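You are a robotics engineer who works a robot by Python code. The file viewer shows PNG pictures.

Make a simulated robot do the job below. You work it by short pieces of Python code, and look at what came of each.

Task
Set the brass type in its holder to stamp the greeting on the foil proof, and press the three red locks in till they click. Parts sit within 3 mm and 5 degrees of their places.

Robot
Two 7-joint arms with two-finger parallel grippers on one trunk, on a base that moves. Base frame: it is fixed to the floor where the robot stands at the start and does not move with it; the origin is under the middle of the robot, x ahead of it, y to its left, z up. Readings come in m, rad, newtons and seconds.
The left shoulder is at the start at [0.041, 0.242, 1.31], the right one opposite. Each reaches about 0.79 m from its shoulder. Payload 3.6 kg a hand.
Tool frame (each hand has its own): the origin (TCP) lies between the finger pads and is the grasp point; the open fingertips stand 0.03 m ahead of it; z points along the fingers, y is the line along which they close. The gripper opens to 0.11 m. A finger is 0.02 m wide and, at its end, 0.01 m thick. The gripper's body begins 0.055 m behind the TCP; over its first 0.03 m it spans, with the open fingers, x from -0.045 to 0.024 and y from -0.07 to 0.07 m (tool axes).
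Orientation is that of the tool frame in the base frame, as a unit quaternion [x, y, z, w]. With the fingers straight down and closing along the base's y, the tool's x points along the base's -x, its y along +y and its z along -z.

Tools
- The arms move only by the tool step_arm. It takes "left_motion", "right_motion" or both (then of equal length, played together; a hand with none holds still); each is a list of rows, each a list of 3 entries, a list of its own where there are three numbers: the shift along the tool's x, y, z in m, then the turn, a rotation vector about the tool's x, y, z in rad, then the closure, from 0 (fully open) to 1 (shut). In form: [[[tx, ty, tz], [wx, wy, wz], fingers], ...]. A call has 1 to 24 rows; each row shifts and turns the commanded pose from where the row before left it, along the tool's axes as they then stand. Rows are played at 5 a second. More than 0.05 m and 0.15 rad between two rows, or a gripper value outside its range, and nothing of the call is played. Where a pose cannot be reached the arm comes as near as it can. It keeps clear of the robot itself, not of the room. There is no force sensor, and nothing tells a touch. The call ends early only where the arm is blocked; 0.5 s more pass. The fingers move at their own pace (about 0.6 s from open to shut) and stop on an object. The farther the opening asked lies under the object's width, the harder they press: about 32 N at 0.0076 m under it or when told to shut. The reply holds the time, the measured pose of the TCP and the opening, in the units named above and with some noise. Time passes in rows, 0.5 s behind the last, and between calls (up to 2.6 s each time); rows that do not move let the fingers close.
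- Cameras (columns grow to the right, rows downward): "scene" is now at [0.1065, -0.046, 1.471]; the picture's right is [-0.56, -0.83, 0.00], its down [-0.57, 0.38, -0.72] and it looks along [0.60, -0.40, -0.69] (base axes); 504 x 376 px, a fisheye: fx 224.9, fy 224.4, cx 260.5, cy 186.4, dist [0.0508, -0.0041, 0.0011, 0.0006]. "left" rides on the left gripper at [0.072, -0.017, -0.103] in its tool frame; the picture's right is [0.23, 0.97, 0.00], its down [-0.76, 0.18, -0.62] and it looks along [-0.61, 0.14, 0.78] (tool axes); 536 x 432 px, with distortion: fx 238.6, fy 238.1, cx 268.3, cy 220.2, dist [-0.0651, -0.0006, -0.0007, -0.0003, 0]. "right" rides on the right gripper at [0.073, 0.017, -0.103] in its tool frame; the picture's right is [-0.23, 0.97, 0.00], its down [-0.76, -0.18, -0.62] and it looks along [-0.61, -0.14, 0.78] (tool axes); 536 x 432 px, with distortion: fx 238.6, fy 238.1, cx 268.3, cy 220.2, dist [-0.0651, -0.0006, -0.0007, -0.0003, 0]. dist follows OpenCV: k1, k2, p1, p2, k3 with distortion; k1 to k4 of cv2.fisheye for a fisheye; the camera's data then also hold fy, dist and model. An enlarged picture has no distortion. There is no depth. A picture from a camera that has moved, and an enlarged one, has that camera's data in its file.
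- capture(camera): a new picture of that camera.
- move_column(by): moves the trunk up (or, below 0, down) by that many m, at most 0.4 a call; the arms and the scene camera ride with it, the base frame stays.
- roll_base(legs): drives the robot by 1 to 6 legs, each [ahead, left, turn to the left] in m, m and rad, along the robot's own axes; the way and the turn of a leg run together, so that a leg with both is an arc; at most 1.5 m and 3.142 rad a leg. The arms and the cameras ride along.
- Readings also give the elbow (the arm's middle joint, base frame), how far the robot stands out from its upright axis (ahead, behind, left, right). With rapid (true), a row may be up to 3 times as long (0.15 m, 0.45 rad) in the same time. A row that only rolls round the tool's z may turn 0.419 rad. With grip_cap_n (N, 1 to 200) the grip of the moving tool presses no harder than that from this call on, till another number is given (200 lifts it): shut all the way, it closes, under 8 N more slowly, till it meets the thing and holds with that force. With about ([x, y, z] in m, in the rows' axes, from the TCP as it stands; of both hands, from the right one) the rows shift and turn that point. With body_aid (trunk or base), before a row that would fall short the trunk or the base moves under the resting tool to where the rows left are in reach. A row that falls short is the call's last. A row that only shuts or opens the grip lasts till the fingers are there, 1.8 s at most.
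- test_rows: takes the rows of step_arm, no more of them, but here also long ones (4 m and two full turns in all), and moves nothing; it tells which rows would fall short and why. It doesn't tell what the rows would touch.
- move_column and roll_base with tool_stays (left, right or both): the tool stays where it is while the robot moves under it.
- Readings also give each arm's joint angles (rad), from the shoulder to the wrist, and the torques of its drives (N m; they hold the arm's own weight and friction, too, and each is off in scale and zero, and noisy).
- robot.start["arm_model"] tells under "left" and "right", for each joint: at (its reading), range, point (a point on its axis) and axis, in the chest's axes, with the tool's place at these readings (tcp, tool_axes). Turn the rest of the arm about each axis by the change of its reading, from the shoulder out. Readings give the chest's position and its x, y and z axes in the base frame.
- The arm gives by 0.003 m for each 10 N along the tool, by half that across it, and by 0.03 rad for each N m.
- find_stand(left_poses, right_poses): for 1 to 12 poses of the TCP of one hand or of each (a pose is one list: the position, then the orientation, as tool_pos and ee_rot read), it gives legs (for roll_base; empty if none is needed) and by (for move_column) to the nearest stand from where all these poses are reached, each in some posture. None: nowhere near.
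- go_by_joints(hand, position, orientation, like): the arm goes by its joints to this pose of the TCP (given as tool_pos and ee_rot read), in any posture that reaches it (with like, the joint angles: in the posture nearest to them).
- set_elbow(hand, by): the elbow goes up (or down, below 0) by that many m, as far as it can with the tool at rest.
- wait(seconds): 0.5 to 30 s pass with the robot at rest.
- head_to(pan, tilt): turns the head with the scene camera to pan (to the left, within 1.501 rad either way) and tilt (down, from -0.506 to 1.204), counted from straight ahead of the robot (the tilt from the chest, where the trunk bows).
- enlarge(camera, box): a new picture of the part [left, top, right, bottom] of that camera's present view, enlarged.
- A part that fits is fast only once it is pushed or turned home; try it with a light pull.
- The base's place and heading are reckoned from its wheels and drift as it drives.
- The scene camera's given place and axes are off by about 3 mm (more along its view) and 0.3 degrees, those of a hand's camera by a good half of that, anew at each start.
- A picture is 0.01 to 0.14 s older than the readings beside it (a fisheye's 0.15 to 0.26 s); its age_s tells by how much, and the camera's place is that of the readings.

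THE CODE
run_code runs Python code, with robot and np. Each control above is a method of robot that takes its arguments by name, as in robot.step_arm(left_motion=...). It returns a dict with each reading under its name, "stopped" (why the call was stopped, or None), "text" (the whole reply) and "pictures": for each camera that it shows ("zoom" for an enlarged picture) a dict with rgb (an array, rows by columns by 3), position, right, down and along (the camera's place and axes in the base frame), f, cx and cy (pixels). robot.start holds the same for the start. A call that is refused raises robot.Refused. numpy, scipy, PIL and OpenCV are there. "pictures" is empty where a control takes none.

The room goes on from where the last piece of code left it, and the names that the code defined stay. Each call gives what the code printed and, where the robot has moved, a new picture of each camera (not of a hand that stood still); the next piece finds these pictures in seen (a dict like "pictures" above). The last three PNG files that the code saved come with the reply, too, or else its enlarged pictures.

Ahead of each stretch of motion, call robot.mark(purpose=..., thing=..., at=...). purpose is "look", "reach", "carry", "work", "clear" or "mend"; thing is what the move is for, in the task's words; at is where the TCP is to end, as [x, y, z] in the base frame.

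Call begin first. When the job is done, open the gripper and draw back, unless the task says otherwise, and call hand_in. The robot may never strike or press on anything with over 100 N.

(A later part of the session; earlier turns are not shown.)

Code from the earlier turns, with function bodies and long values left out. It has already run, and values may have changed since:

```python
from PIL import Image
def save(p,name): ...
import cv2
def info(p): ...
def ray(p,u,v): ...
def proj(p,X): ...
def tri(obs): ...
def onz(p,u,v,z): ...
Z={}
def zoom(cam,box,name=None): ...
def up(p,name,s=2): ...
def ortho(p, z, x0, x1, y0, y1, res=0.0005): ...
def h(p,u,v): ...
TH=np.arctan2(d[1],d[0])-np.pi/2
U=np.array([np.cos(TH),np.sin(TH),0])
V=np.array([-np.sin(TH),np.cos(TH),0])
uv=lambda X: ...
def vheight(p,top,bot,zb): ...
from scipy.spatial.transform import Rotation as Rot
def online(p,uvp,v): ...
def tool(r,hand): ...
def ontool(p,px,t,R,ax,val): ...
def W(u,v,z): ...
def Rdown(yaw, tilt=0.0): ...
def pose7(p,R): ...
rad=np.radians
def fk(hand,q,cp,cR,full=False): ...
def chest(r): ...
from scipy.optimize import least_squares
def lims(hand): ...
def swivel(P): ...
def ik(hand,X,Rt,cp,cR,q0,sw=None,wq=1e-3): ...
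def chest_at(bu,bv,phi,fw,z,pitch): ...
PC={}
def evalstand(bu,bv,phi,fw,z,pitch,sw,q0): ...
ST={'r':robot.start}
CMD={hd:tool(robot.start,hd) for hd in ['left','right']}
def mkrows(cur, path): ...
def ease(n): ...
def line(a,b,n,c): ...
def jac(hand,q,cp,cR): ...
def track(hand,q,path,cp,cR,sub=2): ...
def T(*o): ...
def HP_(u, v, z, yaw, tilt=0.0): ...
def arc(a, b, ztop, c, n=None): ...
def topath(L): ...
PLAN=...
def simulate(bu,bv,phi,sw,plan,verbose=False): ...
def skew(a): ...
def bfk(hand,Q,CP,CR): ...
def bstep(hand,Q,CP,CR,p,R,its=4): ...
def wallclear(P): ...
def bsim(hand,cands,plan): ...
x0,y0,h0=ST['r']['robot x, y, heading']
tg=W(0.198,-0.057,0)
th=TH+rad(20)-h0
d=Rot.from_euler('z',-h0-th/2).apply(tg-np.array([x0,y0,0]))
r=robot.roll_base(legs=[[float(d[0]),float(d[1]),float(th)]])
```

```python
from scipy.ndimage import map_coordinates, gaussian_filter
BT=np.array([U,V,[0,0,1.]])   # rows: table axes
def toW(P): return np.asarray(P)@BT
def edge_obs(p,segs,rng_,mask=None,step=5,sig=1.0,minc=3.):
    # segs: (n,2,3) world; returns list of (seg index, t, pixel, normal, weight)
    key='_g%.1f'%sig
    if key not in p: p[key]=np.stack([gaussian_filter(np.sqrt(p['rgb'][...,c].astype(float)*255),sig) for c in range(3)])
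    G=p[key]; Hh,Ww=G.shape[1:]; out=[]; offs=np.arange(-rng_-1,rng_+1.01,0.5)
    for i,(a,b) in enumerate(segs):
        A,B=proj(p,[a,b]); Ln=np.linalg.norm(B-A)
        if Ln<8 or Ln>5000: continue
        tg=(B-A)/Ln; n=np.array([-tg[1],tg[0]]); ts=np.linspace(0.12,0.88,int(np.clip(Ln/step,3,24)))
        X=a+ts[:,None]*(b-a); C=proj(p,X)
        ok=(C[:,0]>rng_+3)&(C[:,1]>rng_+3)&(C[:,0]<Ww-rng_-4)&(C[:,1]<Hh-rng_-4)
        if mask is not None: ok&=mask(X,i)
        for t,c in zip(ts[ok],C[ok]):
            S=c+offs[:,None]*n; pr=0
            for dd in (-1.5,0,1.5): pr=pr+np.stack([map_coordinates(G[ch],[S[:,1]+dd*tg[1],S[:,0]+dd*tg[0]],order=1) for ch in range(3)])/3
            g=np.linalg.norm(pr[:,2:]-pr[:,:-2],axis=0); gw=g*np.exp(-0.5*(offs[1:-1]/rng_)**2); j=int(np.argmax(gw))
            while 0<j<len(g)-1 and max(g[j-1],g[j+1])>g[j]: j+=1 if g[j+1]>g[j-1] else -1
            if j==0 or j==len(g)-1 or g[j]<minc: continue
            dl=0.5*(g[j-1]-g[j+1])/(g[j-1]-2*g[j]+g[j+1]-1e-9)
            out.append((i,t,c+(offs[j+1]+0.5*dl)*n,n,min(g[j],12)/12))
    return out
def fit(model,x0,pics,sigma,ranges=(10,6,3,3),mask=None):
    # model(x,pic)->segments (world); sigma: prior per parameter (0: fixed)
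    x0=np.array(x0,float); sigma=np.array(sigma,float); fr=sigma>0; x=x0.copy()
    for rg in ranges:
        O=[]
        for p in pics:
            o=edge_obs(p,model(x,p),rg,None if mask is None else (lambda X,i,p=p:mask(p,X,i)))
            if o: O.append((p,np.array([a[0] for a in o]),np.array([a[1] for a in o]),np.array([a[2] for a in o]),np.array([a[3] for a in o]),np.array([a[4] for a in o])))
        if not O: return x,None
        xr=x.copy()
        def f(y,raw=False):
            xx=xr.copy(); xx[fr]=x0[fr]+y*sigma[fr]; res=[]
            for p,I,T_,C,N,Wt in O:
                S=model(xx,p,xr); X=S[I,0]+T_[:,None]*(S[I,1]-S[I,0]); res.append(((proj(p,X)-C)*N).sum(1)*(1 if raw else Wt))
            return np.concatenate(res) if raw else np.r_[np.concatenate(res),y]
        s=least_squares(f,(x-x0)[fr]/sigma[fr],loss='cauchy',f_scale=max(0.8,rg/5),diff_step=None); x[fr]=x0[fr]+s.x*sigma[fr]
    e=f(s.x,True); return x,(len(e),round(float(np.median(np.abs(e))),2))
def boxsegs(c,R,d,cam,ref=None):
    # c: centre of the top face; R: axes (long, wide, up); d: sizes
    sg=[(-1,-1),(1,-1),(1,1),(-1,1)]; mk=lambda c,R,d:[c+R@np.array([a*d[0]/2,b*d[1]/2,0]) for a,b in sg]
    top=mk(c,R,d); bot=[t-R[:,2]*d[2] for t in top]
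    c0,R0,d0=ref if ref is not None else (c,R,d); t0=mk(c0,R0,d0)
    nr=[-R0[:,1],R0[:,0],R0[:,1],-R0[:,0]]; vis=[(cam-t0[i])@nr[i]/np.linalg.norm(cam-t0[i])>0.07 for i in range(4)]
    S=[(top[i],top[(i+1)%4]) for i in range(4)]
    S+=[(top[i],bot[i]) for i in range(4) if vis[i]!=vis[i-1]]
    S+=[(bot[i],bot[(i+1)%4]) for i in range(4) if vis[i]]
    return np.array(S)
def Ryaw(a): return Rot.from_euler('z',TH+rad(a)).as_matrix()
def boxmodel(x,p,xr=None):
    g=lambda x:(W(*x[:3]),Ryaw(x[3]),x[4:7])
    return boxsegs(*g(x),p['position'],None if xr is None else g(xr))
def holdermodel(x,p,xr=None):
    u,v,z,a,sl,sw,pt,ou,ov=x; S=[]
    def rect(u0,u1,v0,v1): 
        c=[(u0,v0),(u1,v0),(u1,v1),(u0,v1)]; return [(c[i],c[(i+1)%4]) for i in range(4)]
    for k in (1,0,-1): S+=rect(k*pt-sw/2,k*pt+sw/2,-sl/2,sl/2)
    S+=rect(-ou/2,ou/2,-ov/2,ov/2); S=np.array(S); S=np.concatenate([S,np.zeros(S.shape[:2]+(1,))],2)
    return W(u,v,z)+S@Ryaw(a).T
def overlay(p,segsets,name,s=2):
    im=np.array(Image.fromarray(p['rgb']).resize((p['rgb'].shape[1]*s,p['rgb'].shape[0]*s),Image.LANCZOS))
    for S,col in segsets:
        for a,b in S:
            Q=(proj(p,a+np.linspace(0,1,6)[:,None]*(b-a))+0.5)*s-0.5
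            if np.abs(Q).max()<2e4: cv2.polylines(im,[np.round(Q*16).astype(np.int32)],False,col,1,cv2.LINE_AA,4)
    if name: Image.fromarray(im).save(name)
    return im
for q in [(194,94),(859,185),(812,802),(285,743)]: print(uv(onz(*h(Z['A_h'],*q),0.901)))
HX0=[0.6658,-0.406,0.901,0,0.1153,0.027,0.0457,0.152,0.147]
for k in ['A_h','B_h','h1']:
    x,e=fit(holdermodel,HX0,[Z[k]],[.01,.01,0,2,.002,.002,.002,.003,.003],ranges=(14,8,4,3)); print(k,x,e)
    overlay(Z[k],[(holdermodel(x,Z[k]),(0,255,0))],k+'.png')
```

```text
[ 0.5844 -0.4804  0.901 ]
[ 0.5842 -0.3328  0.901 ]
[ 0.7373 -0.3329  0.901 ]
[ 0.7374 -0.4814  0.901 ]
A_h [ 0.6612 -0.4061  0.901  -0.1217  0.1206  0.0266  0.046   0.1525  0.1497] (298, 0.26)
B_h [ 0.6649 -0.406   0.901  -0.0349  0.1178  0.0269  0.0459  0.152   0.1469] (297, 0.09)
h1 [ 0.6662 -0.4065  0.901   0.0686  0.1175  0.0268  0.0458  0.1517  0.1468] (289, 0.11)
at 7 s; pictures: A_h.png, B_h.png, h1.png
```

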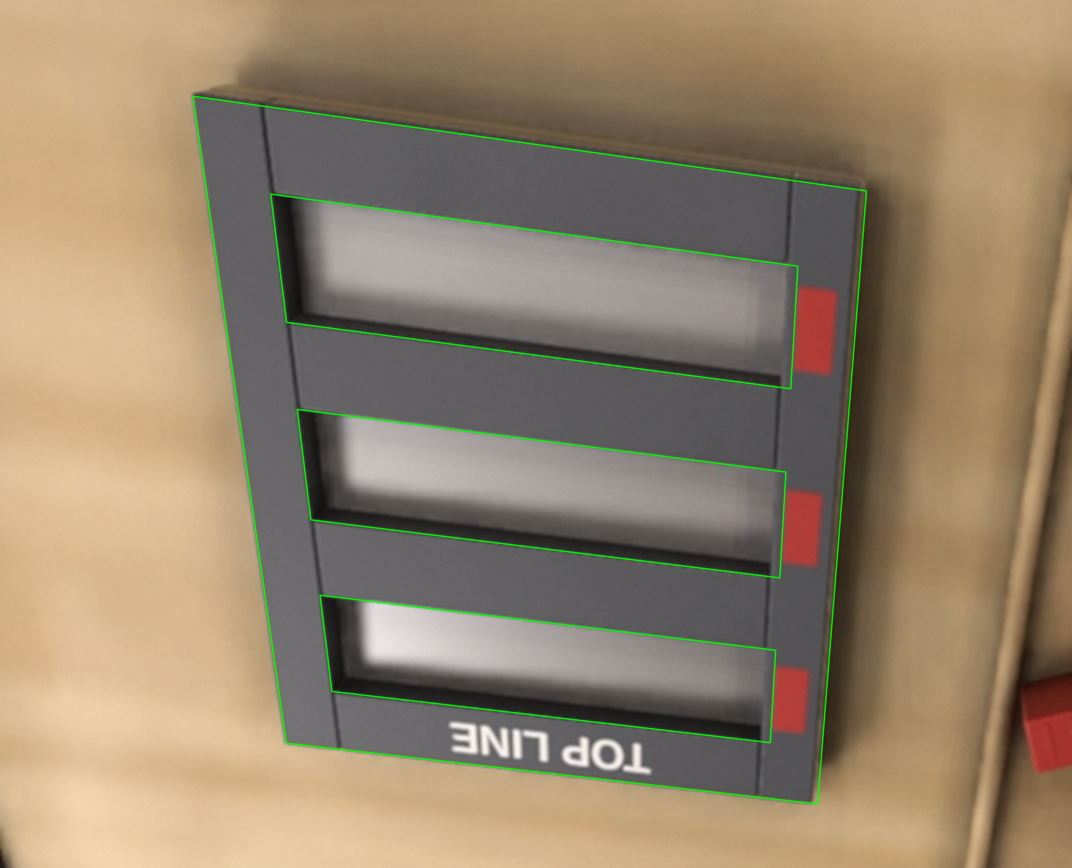

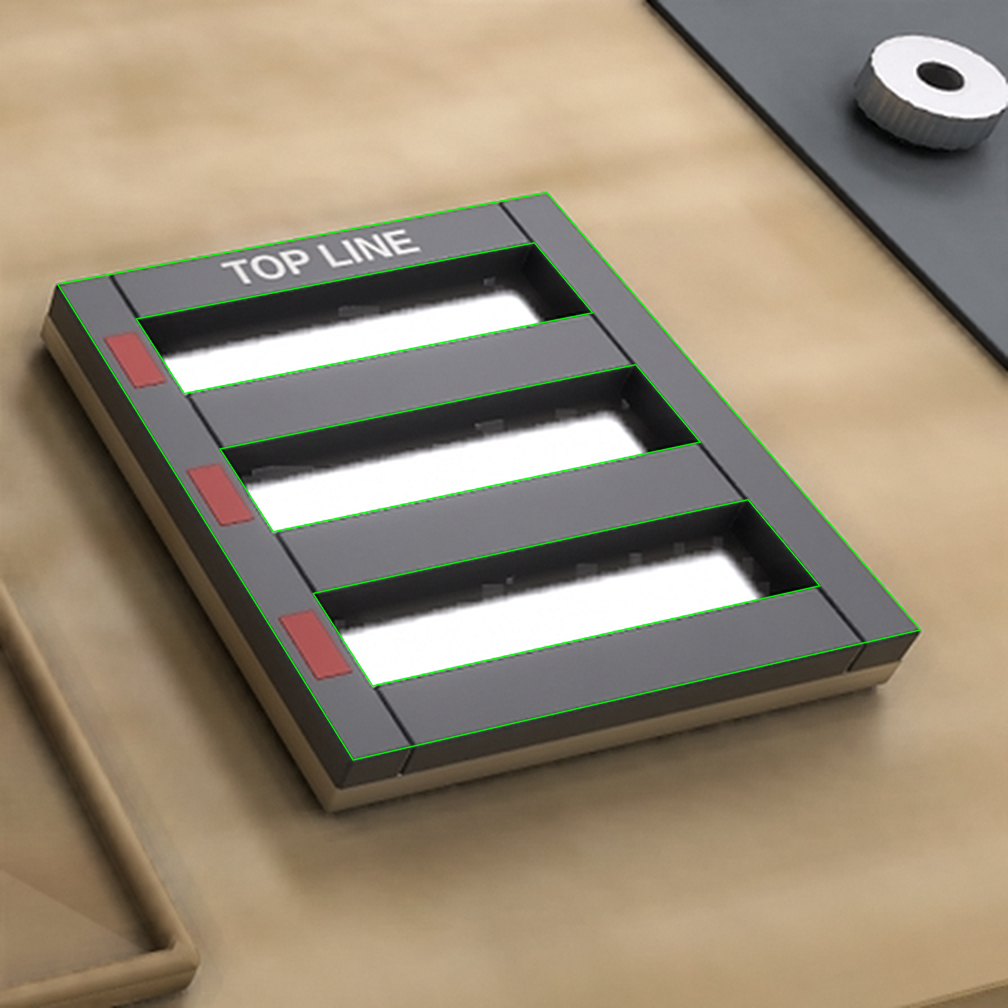

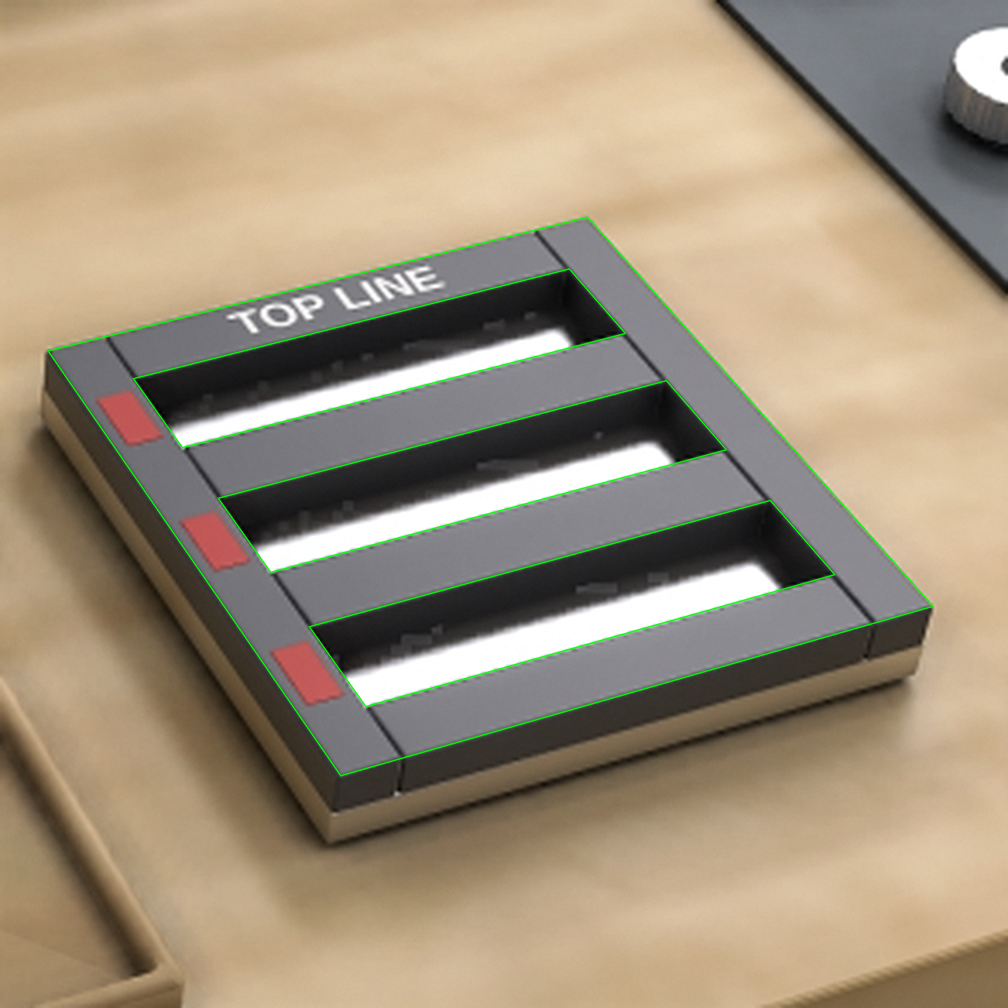

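```python
DIM=lambda k:{'L':(0.025,0.015,0.028),'G':(0.025,0.010,0.019)}.get(k[0],(0.025,0.020,0.022))
def inview(p,X,m=25):
    q=proj(p,X)[0]; return m<q[0]<p['rgb'].shape[1]-m and m<q[1]<p['rgb'].shape[0]-m
BX={}
for k,c in PC.items():
    d=DIM(k); x0=[c[0]-0.0012,c[1]+0.0003,0.882+d[2],c[2],*d]
    ps=[Z[n] for n in ['B_t1','B_t2','B_t3','B_t4'] if inview(Z[n],W(*x0[:3]),40)]
    x,e=fit(boxmodel,x0,ps,[.003,.003,0.0,5,.001,.001,.001],ranges=(6,4,2,2)); BX[k]=x
    print(k.ljust(3),len(ps),x,e)
for n in ['B_t1','B_t2']: overlay(Z[n],[(boxmodel(x,Z[n]),(0,255,0)) for x in BX.values()],n+'.png')
cp,cR=chest(ST['r']); qn=np.array(ST['r']['right_joint angles'])
tgt=HP_(BX['H'][0],BX['H'][1],1.0,BX['H'][3]+270)
q1,e=ik('right',*tgt,cp,cR,np.array([2.17,0.88,-2.4,1.76,2.09,-1.09,0.54]),rad(35)); print(q1,e)
for s in np.linspace(0,1,9):
    X,Rt,P,A=fk('right',qn+(q1-qn)*s,cp,cR,True); print(uv(X),Rt[:,2],uv(P[3]))
```

```text
N   1 [ 0.8672 -0.0133  0.904  34.6714  0.0244  0.0192  0.0222] (69, 0.35)
S1  1 [ 0.8761 -0.0735  0.904  75.4351  0.0243  0.0201  0.0207] (61, 0.06)
R   1 [ 0.8709 -0.1413  0.904  85.631   0.0246  0.0189  0.0187] (52, 0.28)
Y1  1 [ 0.8372 -0.0875  0.904  55.5472  0.0248  0.0188  0.022 ] (66, 0.23)
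S2  1 [ 0.8298 -0.1404  0.904  10.0102  0.0256  0.0186  0.021 ] (66, 0.26)
Y2  1 [ 0.7844 -0.1509  0.904  91.5418  0.0244  0.0187  0.0224] (65, 0.22)
K   1 [ 0.7905 -0.0814  0.904   0.4482  0.0242  0.019   0.0222] (59, 0.27)
A1  1 [ 0.7916 -0.0354  0.904  33.2503  0.0244  0.0192  0.0223] (73, 0.36)
T   2 [ 0.7285 -0.081   0.904   0.3052  0.0241  0.019   0.0223] (122, 0.26)
A2  2 [  0.7094  -0.037    0.904  -62.8808   0.0242   0.0189   0.0223] (159, 0.27)
P1  1 [ 0.661  -0.0839  0.904  56.4149  0.0247  0.0187  0.0228] (75, 0.17)
E1  3 [ 0.7005 -0.1493  0.904  21.8512  0.0243  0.0187  0.0228] (217, 0.34)
W   1 [ 0.5989 -0.0485  0.904  67.2901  0.0247  0.0188  0.023 ] (84, 0.14)
F   1 [ 0.8488 -0.2428  0.904  -0.1769  0.0215  0.0207  0.021 ] (49, 0.17)
H   1 [  0.7607  -0.2243   0.904  -51.097    0.0249   0.0194   0.0215] (65, 0.13)
E2  2 [  0.6961  -0.2026   0.904  -86.4989   0.0251   0.0183   0.021 ] (129, 0.3)
P2  2 [ 0.6472 -0.2304  0.904  30.1919  0.0247  0.0193  0.0213] (161, 0.15)
L1  2 [  0.6384  -0.1427   0.91   -70.1475   0.0246   0.0154   0.0277] (157, 0.19)
L2  1 [  0.6312  -0.1859   0.91   -69.7491   0.0245   0.0153   0.028 ] (81, 0.2)
L3  2 [  0.7088  -0.2628   0.91   -68.9587   0.0244   0.0154   0.0279] (142, 0.26)
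G1  1 [  0.8162  -0.2113   0.901  -58.0764   0.0249   0.0098   0.0202] (44, 0.1)
G2  1 [ 0.6129 -0.2387  0.901  65.4103  0.0248  0.0094  0.0178] (66, 0.12)
[ 2.4349  0.8971 -2.5656  1.7886  2.3309 -1.3461  0.6287] 0.00028062927943804444
[ 0.6089 -0.3086  1.2055] [-0.0188 -0.0063 -0.9999] [ 0.3951 -0.4981  1.4036]
[ 0.6239 -0.3361  1.175 ] [ 0.0327  0.2107 -0.9771] [ 0.3863 -0.537   1.3453]
[ 0.6407 -0.3349  1.1334] [ 0.0525  0.3927 -0.9183] [ 0.3989 -0.5566  1.2861]
[ 0.6585 -0.3067  1.0923] [ 0.0277  0.5176 -0.8553] [ 0.4304 -0.5573  1.2379]
[ 0.6738 -0.2622  1.0589] [-0.0316  0.5698 -0.8213] [ 0.4737 -0.5422  1.2099]
[ 0.6856 -0.2178  1.0344] [-0.0958  0.5407 -0.8358] [ 0.5193 -0.5159  1.2071]
[ 0.699  -0.1896  1.0177] [-0.127   0.4292 -0.8944] [ 0.5574 -0.4839  1.2296]
[ 0.7227 -0.1898  1.0124] [-0.0959  0.2431 -0.9654] [ 0.5795 -0.451   1.2732]
[ 0.7607 -0.2243  1.03  ] [-0.0002 -0.0001 -1.0001] [ 0.5795 -0.4212  1.3304]
at 7 s; pictures: B_t1.png, B_t2.png
```

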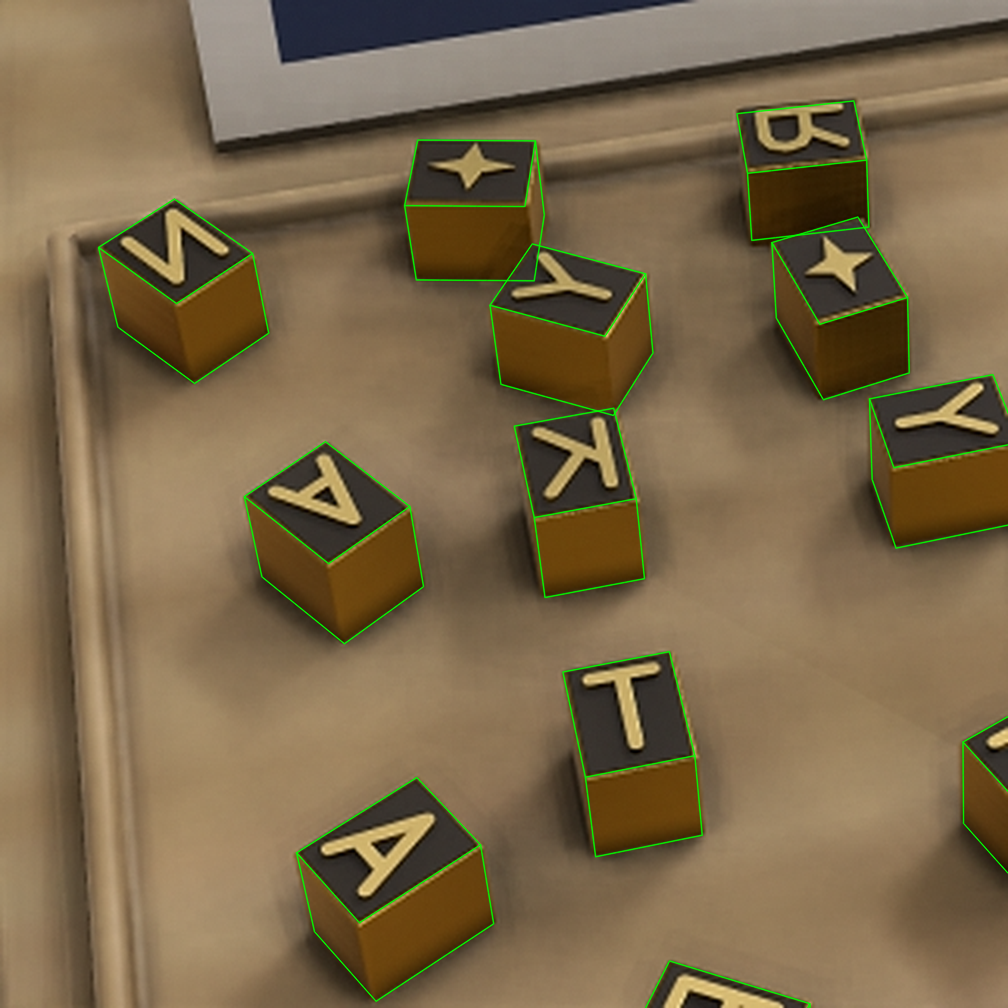

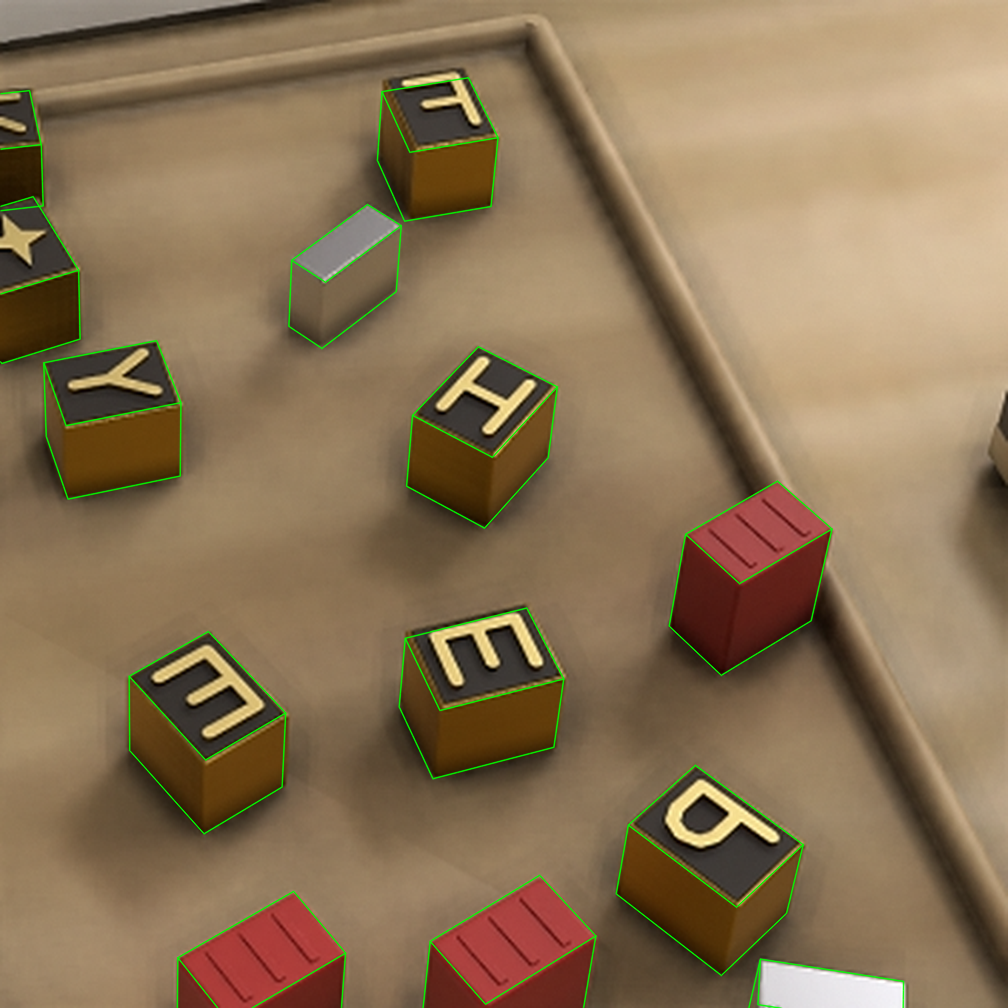

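```python
q1,e=ik('right',*tgt,cp,cR,np.array([2.17,0.88,-2.4,1.76,2.09,-1.09,0.54]),rad(25)); print(q1,e)
P7=pose7(*tgt)
robot.mark(purpose='reach',thing='brass type H',at=P7[:3])
r=robot.go_by_joints(hand='right',position=P7[:3],orientation=P7[3:],like=[float(a) for a in q1]); print(r['text']); ST['r']=r
CMD['right']=tgt
t,R=tool(r,'right'); print((t-tgt[0])*1000,Rot.from_matrix(tgt[1].T@R).as_rotvec())
```

```text
[ 2.3344  0.9744 -2.3989  1.7887  2.2855 -1.4699  0.7109] 5.531065016527648e-10
clock: 11.1
left_tool_pos: [0.4189, 0.355, 0.9996]
left_ee_rot: [-0.059, 0.998, 0.0, -0.002]
left_grip_width: 0.11
left_joint angles: [0.859, 1.831, -0.916, 2.349, 2.058, -1.571, 1.047]
left_joint torques: [4.07, 7.64, 5.53, -0.54, -0.02, -0.05, -0.1]
left_elbow: [0.1569, 0.4539, 1.262]
right_tool_pos: [0.6919, -0.388, 1.0306]
right_ee_rot: [-0.225, 0.974, 0.001, 0.0]
right_grip_width: 0.11
right_joint angles: [2.32, 0.993, -2.361, 1.798, 2.281, -1.501, 0.735]
right_joint torques: [12.5, -5.3, 6.32, -1.71, -0.08, 0.09, -0.05]
right_elbow: [0.4701, -0.5547, 1.296]
trunk travel left (down, up): [-0.324, 0.439]
robot x, y, heading: [0.1792, -0.0941, 0.12]
stands out: [0.529, 0.306, 0.62, 0.569]
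chest position: [0.2276, -0.0901, 1.2094]
chest axes: [[0.9846, 0.1189, -0.1279], [-0.1199, 0.9928, -0.0002], [0.127, 0.0155, 0.9918]]
head pan, tilt: [-0.588, 0.763]
[0.3447 0.1872 0.6   ] [-0.0019 -0.0005  0.0002]
at 11 s; pictures: scene, right
```

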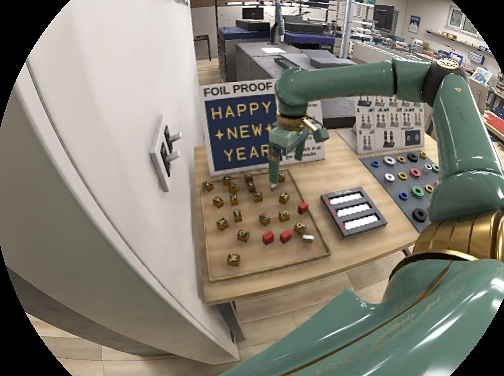

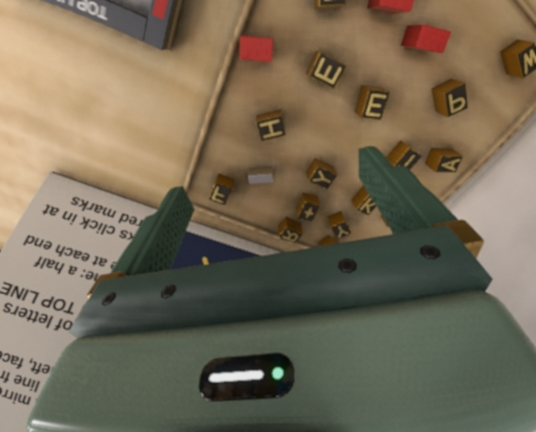

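```python
for i in range(3):
    r=robot.capture(camera='right'); p=r['pictures']['right']; print(list(r.keys()) if i==0 else '',p['position'],p['along'],r.get('right_tool_pos'))
Z['C1']=zoom('right',[225,20,400,160]); up(Z['C1'],'a.png')
Z['C2']=zoom('right',[200,110,380,255]); up(Z['C2'],'b.png')
Z['C3']=zoom('right',[380,0,536,180])
Z['C4']=zoom('right',[0,0,200,100])
Z['Cs']=zoom('scene',[255,105,335,195]); up(Z['Cs'],'c.png')
t,R=tool(ST['r'],'right'); p=seen['right']
print('cam in tool',R.T@(p['position']-t),R.T@p['right'],R.T@p['down'],R.T@p['along'])
```

```text
['stopped', 'text', 'taken', 'pictures'] [ 0.6191 -0.4048  1.1318] [ 0.6073  0.1403 -0.782 ] None
 [ 0.6191 -0.4048  1.1318] [ 0.6073  0.1403 -0.782 ] None
 [ 0.6191 -0.4048  1.1318] [ 0.6073  0.1403 -0.782 ] None
cam in tool [ 0.0727  0.017  -0.1012] [-0.2276  0.9737 -0.0001] [-0.7615 -0.178  -0.6233] [-0.607  -0.1418  0.782 ]
at 11 s; pictures: a.png, b.png, c.png
```

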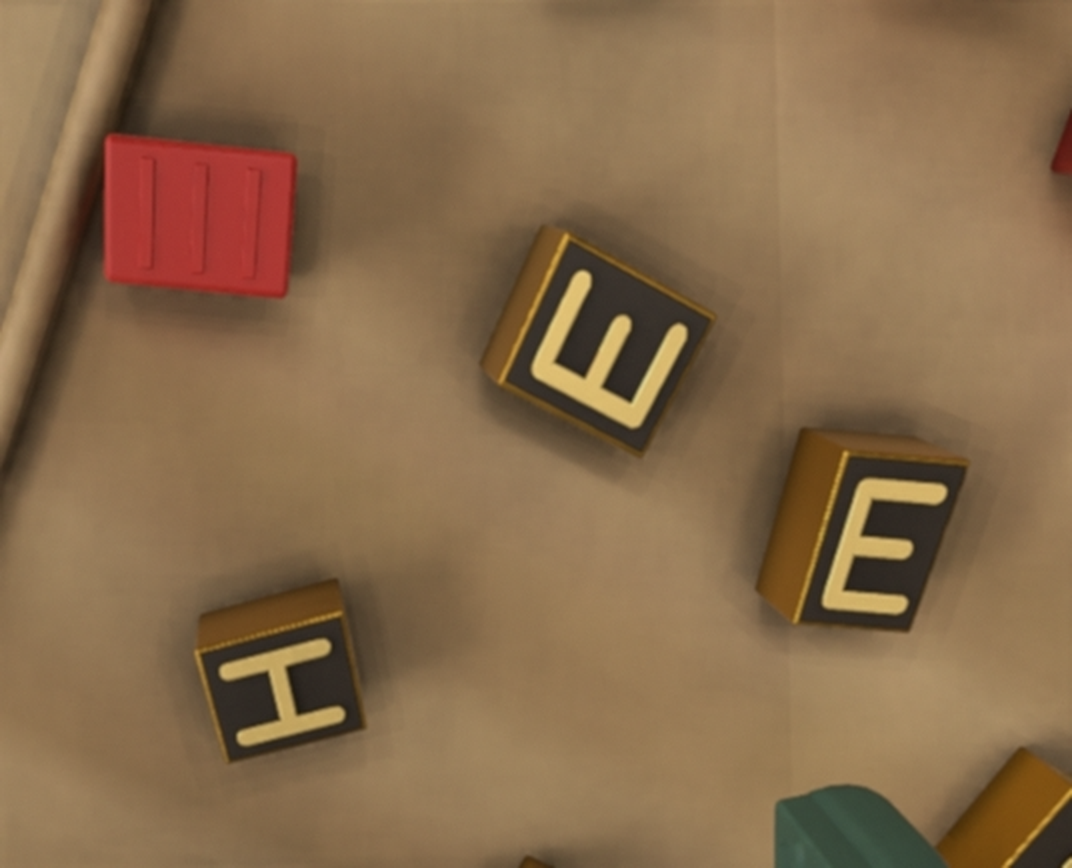

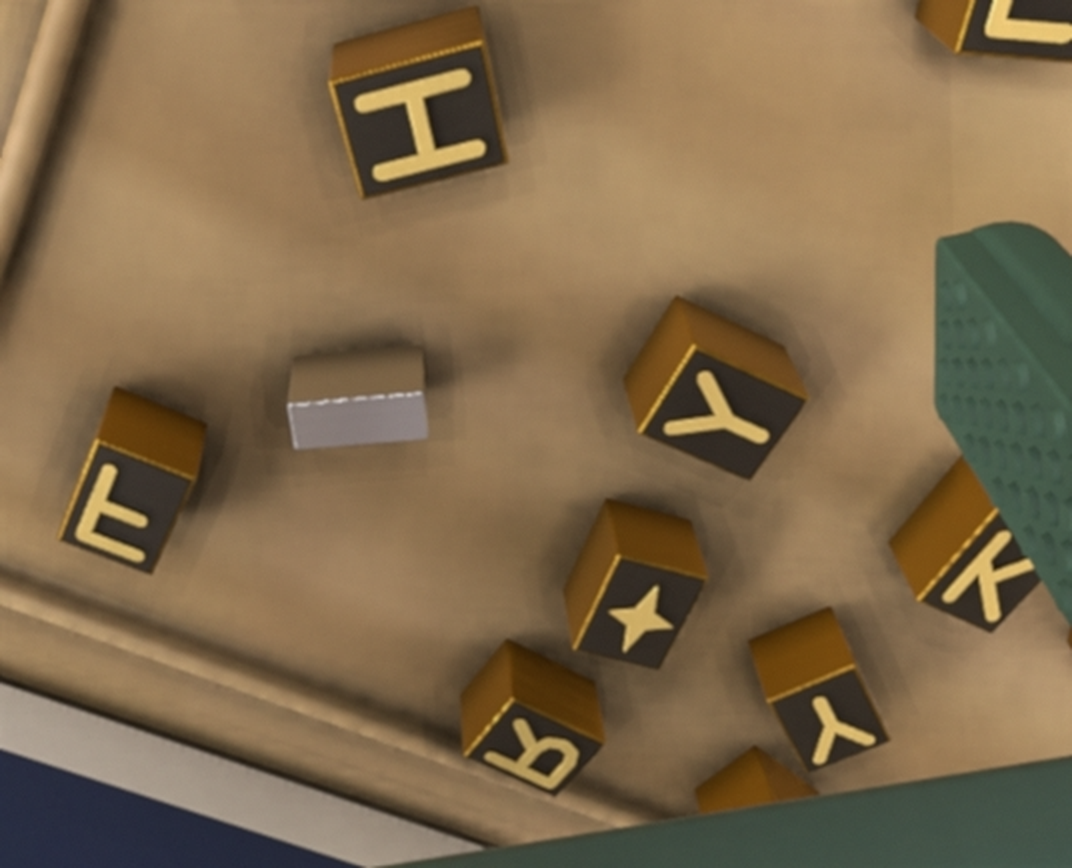

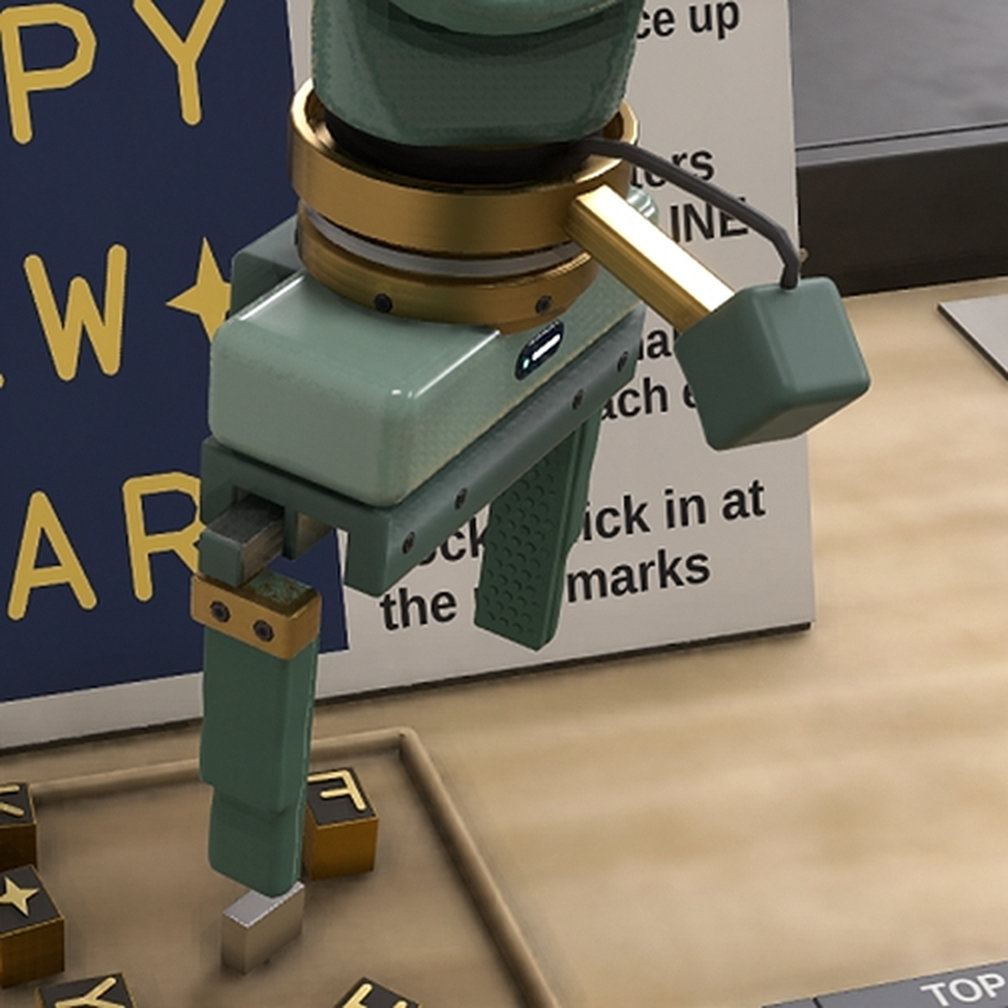

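```python
CUR=[BX['H'][0],BX['H'][1],1.0,BX['H'][3]+270,0.]
LOG=[]
cl=lambda w:float(np.clip(1-w/0.11,0,1))
def totab(t,R):
    tip=t+R[:,2]*0.03; y=R[:,1]; yaw=np.degrees(np.arctan2(y[0],-y[1])-TH)
    R0=Rdown(TH+rad(yaw)); rv=Rot.from_matrix(R0.T@R).as_rotvec()
    return np.r_[uv(tip),yaw,-np.degrees(rv[1]),np.degrees(rv[0])]
def go(L,test=True,**kw):
    # L: rows of (u,v,z of fingertip centre, yaw, tilt, closure)
    global CUR
    for i0 in range(0,len(L),24):
        Lp=L[i0:i0+24]; path=topath(Lp); rows=mkrows(CMD['right'],path)
        if test:
            s=robot.test_rows(right_motion=rows)['text']
            if 'every row' not in s: raise RuntimeError(s)
        r=robot.step_arm(right_motion=rows,**kw); ST['r']=r
        CMD['right']=path[-1][:2]; CUR=list(Lp[-1][:5])
        m=totab(*tool(r,'right')); d=m[:5]-CUR; d[3]=(d[3]+180)%360-180
        LOG.append((list(CUR),m,r['right_grip_width'],r['pictures'].get('right',{}).get('position')))
        if r['stopped'] or 'short' in r['text']: print(r['text']); raise RuntimeError('stopped')
    print('t=%.1f at'%r['clock'],np.round(CUR,4),'err mm',np.round(d[:3]*1000,1),'deg',np.round(np.r_[d[3:],m[5]],2),'w %.4f'%r['right_grip_width'],'q',r['right_joint angles'])
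    return r
def lin(a,b,n,c):
    a=np.array(a,float);b=np.array(b,float); return [tuple(a+(b-a)*s)+(c,) for s in ease(n)]
def tcp(L): return [float(a) for a in HP_(*L[:5])[0]]
b=[BX['H'][0],BX['H'][1],0.920,CUR[3],0]
robot.mark(purpose='reach',thing='brass type H',at=tcp(b))
r=go(lin(CUR,b,5,cl(0.035)))
Z['D1']=zoom('right',[190,100,350,240]); up(Z['D1'],'a.png')
Z['Ds']=zoom('scene',[258,165,312,219]); up(Z['Ds'],'b.png')
print(r['text'])
```

```text
t=12.6 at [  0.7607  -0.2243   0.92   218.903    0.    ] err mm [-0.8 -0.3  1.2] deg [ 0.1  -0.11 -0.03] w 0.0347 q [1.984, 1.037, -2.169, 1.775, 2.058, -1.426, 0.752]
clock: 12.6
left_tool_pos: [0.419, 0.3548, 0.9995]
left_ee_rot: [-0.059, 0.998, 0.0, -0.002]
left_grip_width: 0.11
left_joint angles: [0.869, 1.826, -0.93, 2.347, 2.053, -1.574, 1.051]
left_joint torques: [4.22, 8.14, 5.64, -0.26, 0.06, -0.12, -0.06]
left_elbow: [0.1569, 0.4539, 1.262]
right_tool_pos: [0.6908, -0.3883, 0.9512]
right_ee_rot: [-0.226, 0.974, 0.0, -0.001]
right_grip_width: 0.0347
right_joint angles: [1.984, 1.037, -2.169, 1.775, 2.058, -1.426, 0.752]
right_joint torques: [13.72, -1.92, 6.05, -0.42, -0.12, 0.07, 0.0]
right_elbow: [0.4825, -0.561, 1.2426]
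right joints allow a turn about the tool's z of: [2.269, -3.84]
trunk travel left (down, up): [-0.324, 0.439]
robot x, y, heading: [0.1792, -0.0941, 0.12]
stands out: [0.528, 0.306, 0.62, 0.573]
chest position: [0.2276, -0.0906, 1.2116]
chest axes: [[0.9848, 0.119, -0.1269], [-0.1199, 0.9928, 0.0], [0.126, 0.0152, 0.9919]]
head pan, tilt: [-0.588, 0.763]
at 13 s; pictures: scene, right, a.png, b.png
```

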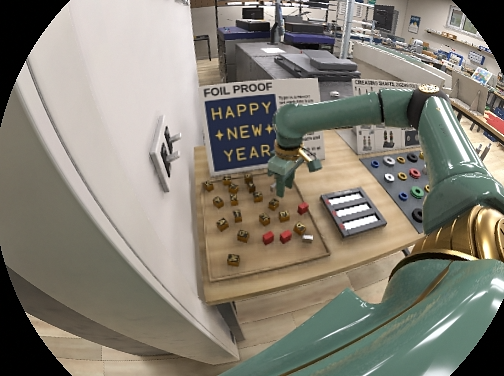

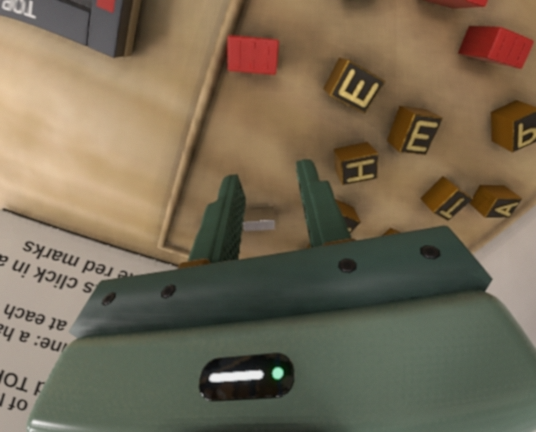

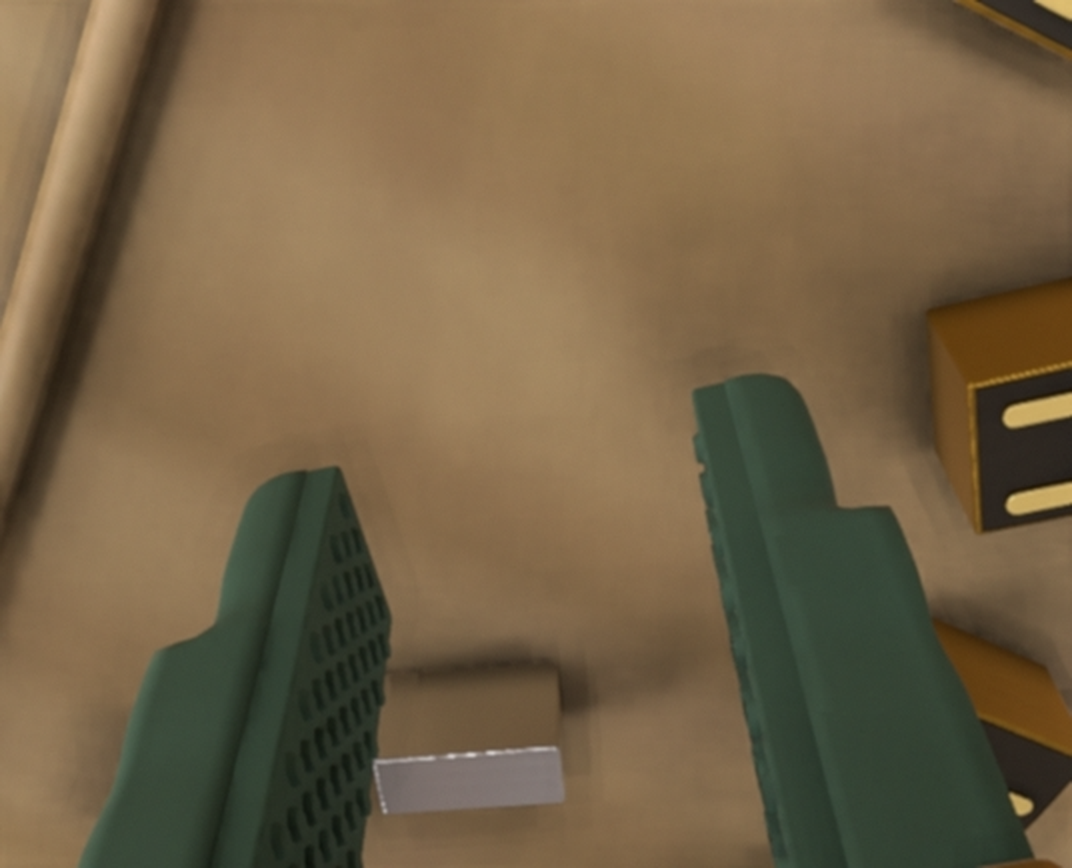

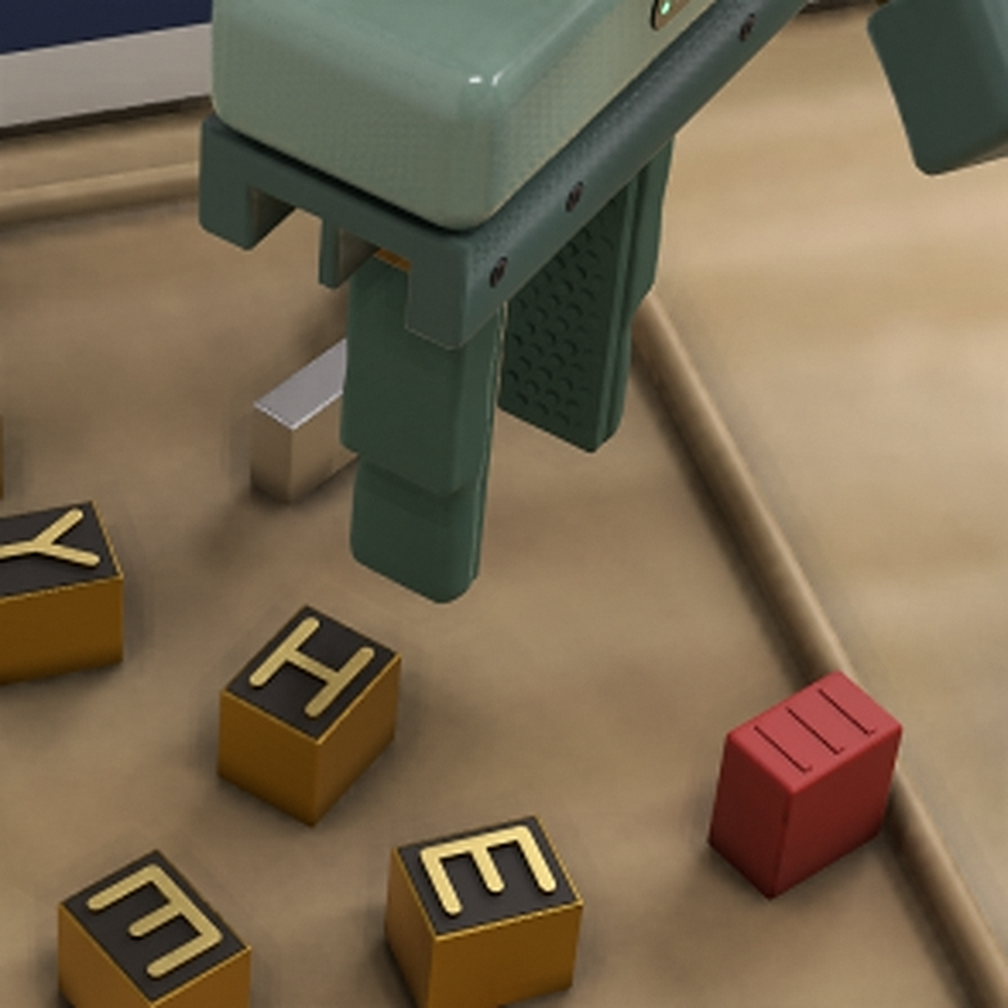

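```python
Z['D2']=zoom('right',[315,45,455,200]); up(Z['D2'],'a.png')
Z['D3']=zoom('right',[215,20,300,90])
P=np.array([uv(onz(*h(Z['Ds'],*q),0.904)) for q in [(219,694),(306,604),(402,655),(319,743)]]); print(P,P.mean(0))
a=(P[1]-P[0]+P[2]-P[3]); ang=np.degrees(np.arctan2(a[1],a[0])); print(ang)
x,e=fit(boxmodel,[*P.mean(0),ang,0.0247,0.0193,0.022],[Z['Ds']],[.003,.003,0,5,.0005,.0005,.001],ranges=(6,4,2,2)); print('H now',x,e,'was',BX['H']); Hold=BX['H'].copy(); BX['H']=x
Z['Dt']=zoom('scene',[195,165,325,280])
overlay(Z['Dt'],[(boxmodel(x,Z['Dt']),(0,255,0)) for x in BX.values()],'b.png')
overlay(Z['D2'],[(boxmodel(x,Z['D2']),(0,255,0)) for x in BX.values()],'c.png')
```

```text
[[ 0.745  -0.1726  0.904 ]
 [ 0.7612 -0.1924  0.904 ]
 [ 0.7461 -0.2047  0.904 ]
 [ 0.7307 -0.1856  0.904 ]] [ 0.7458 -0.1888  0.904 ]
-50.91483460903908
H now [  0.7463  -0.1889   0.904  -51.4339   0.0243   0.0192   0.0224] (79, 0.32) was [  0.7607  -0.2243   0.904  -51.097    0.0249   0.0194   0.0215]
at 13 s; pictures: a.png, b.png, c.png
```

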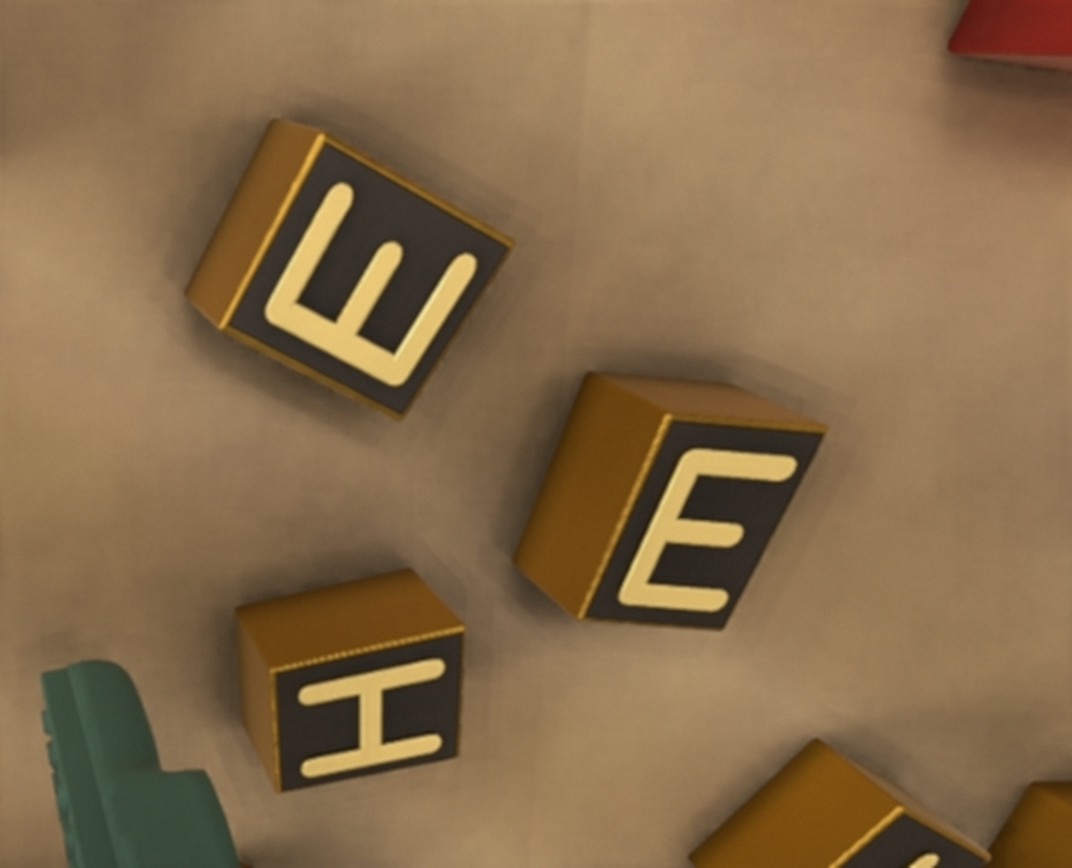

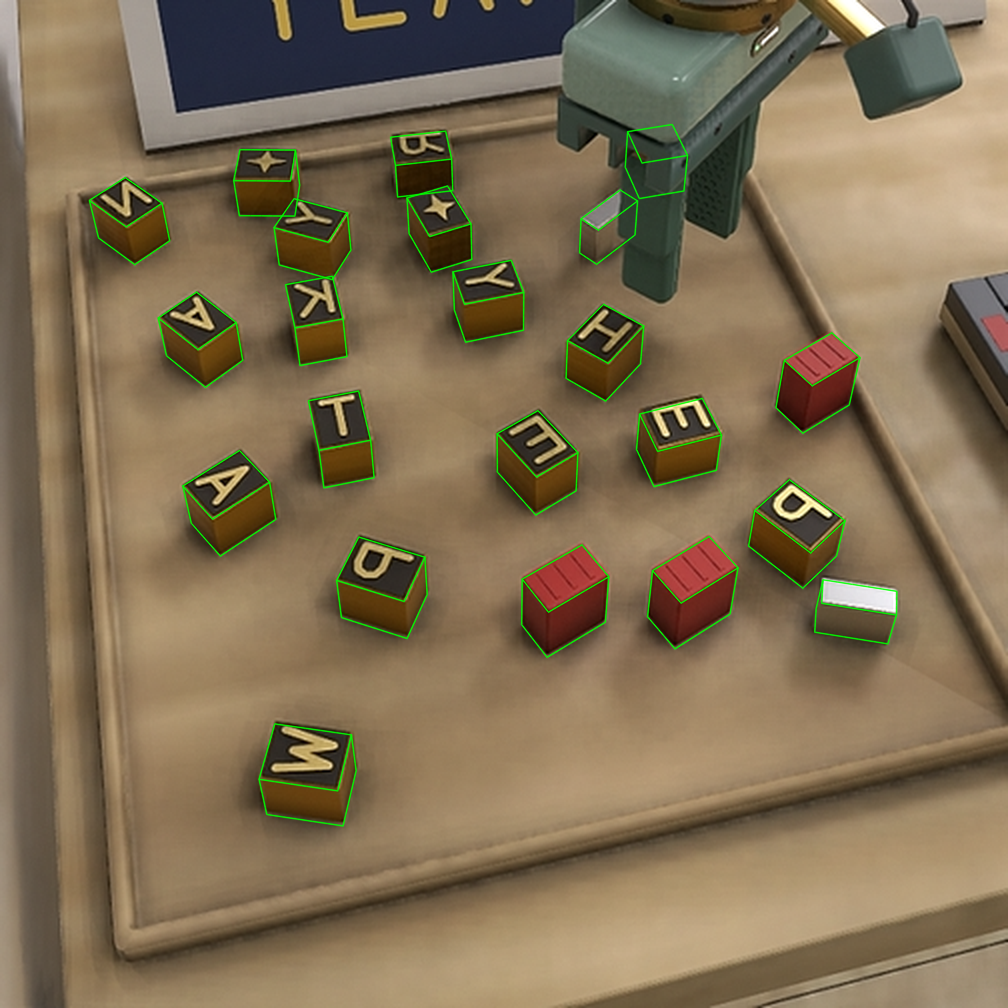

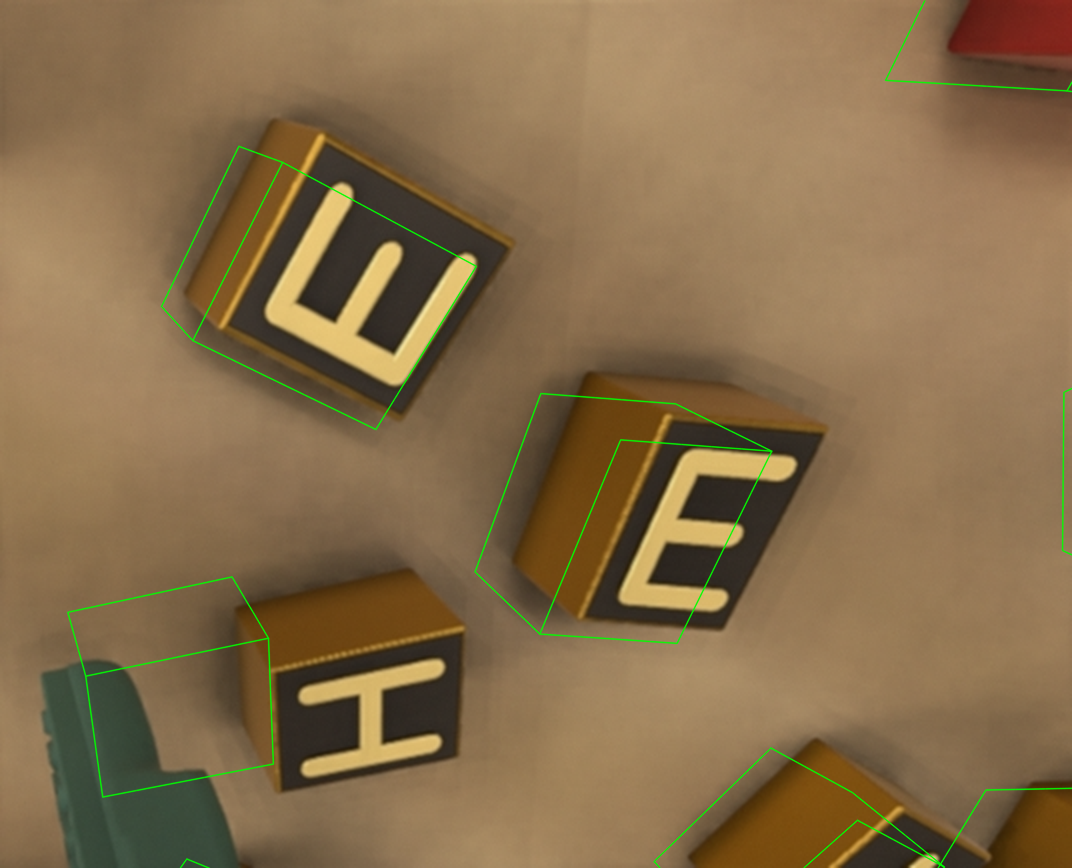

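```python
print(Z['D2']['age_s'],Z['Ds']['age_s'])
r=robot.wait(seconds=1.0); ST['r']=r; print(r['clock'],r['right_tool_pos'])
Z['E2']=zoom('right',[315,45,485,220]); Z['Et']=zoom('scene',[225,170,315,250])
overlay(Z['Et'],[(boxmodel(x,Z['Et']),(0,255,0)) for x in BX.values()],'b.png')
overlay(Z['E2'],[(boxmodel(x,Z['E2']),(0,255,0)) for x in BX.values()],'c.png')
print(info(Z['E2'])['position'])
```

```text
0.08 0.19
13.6 [0.691, -0.3882, 0.9509]
[ 0.6204 -0.405   1.0554]
at 14 s; pictures: scene, b.png, c.png
```

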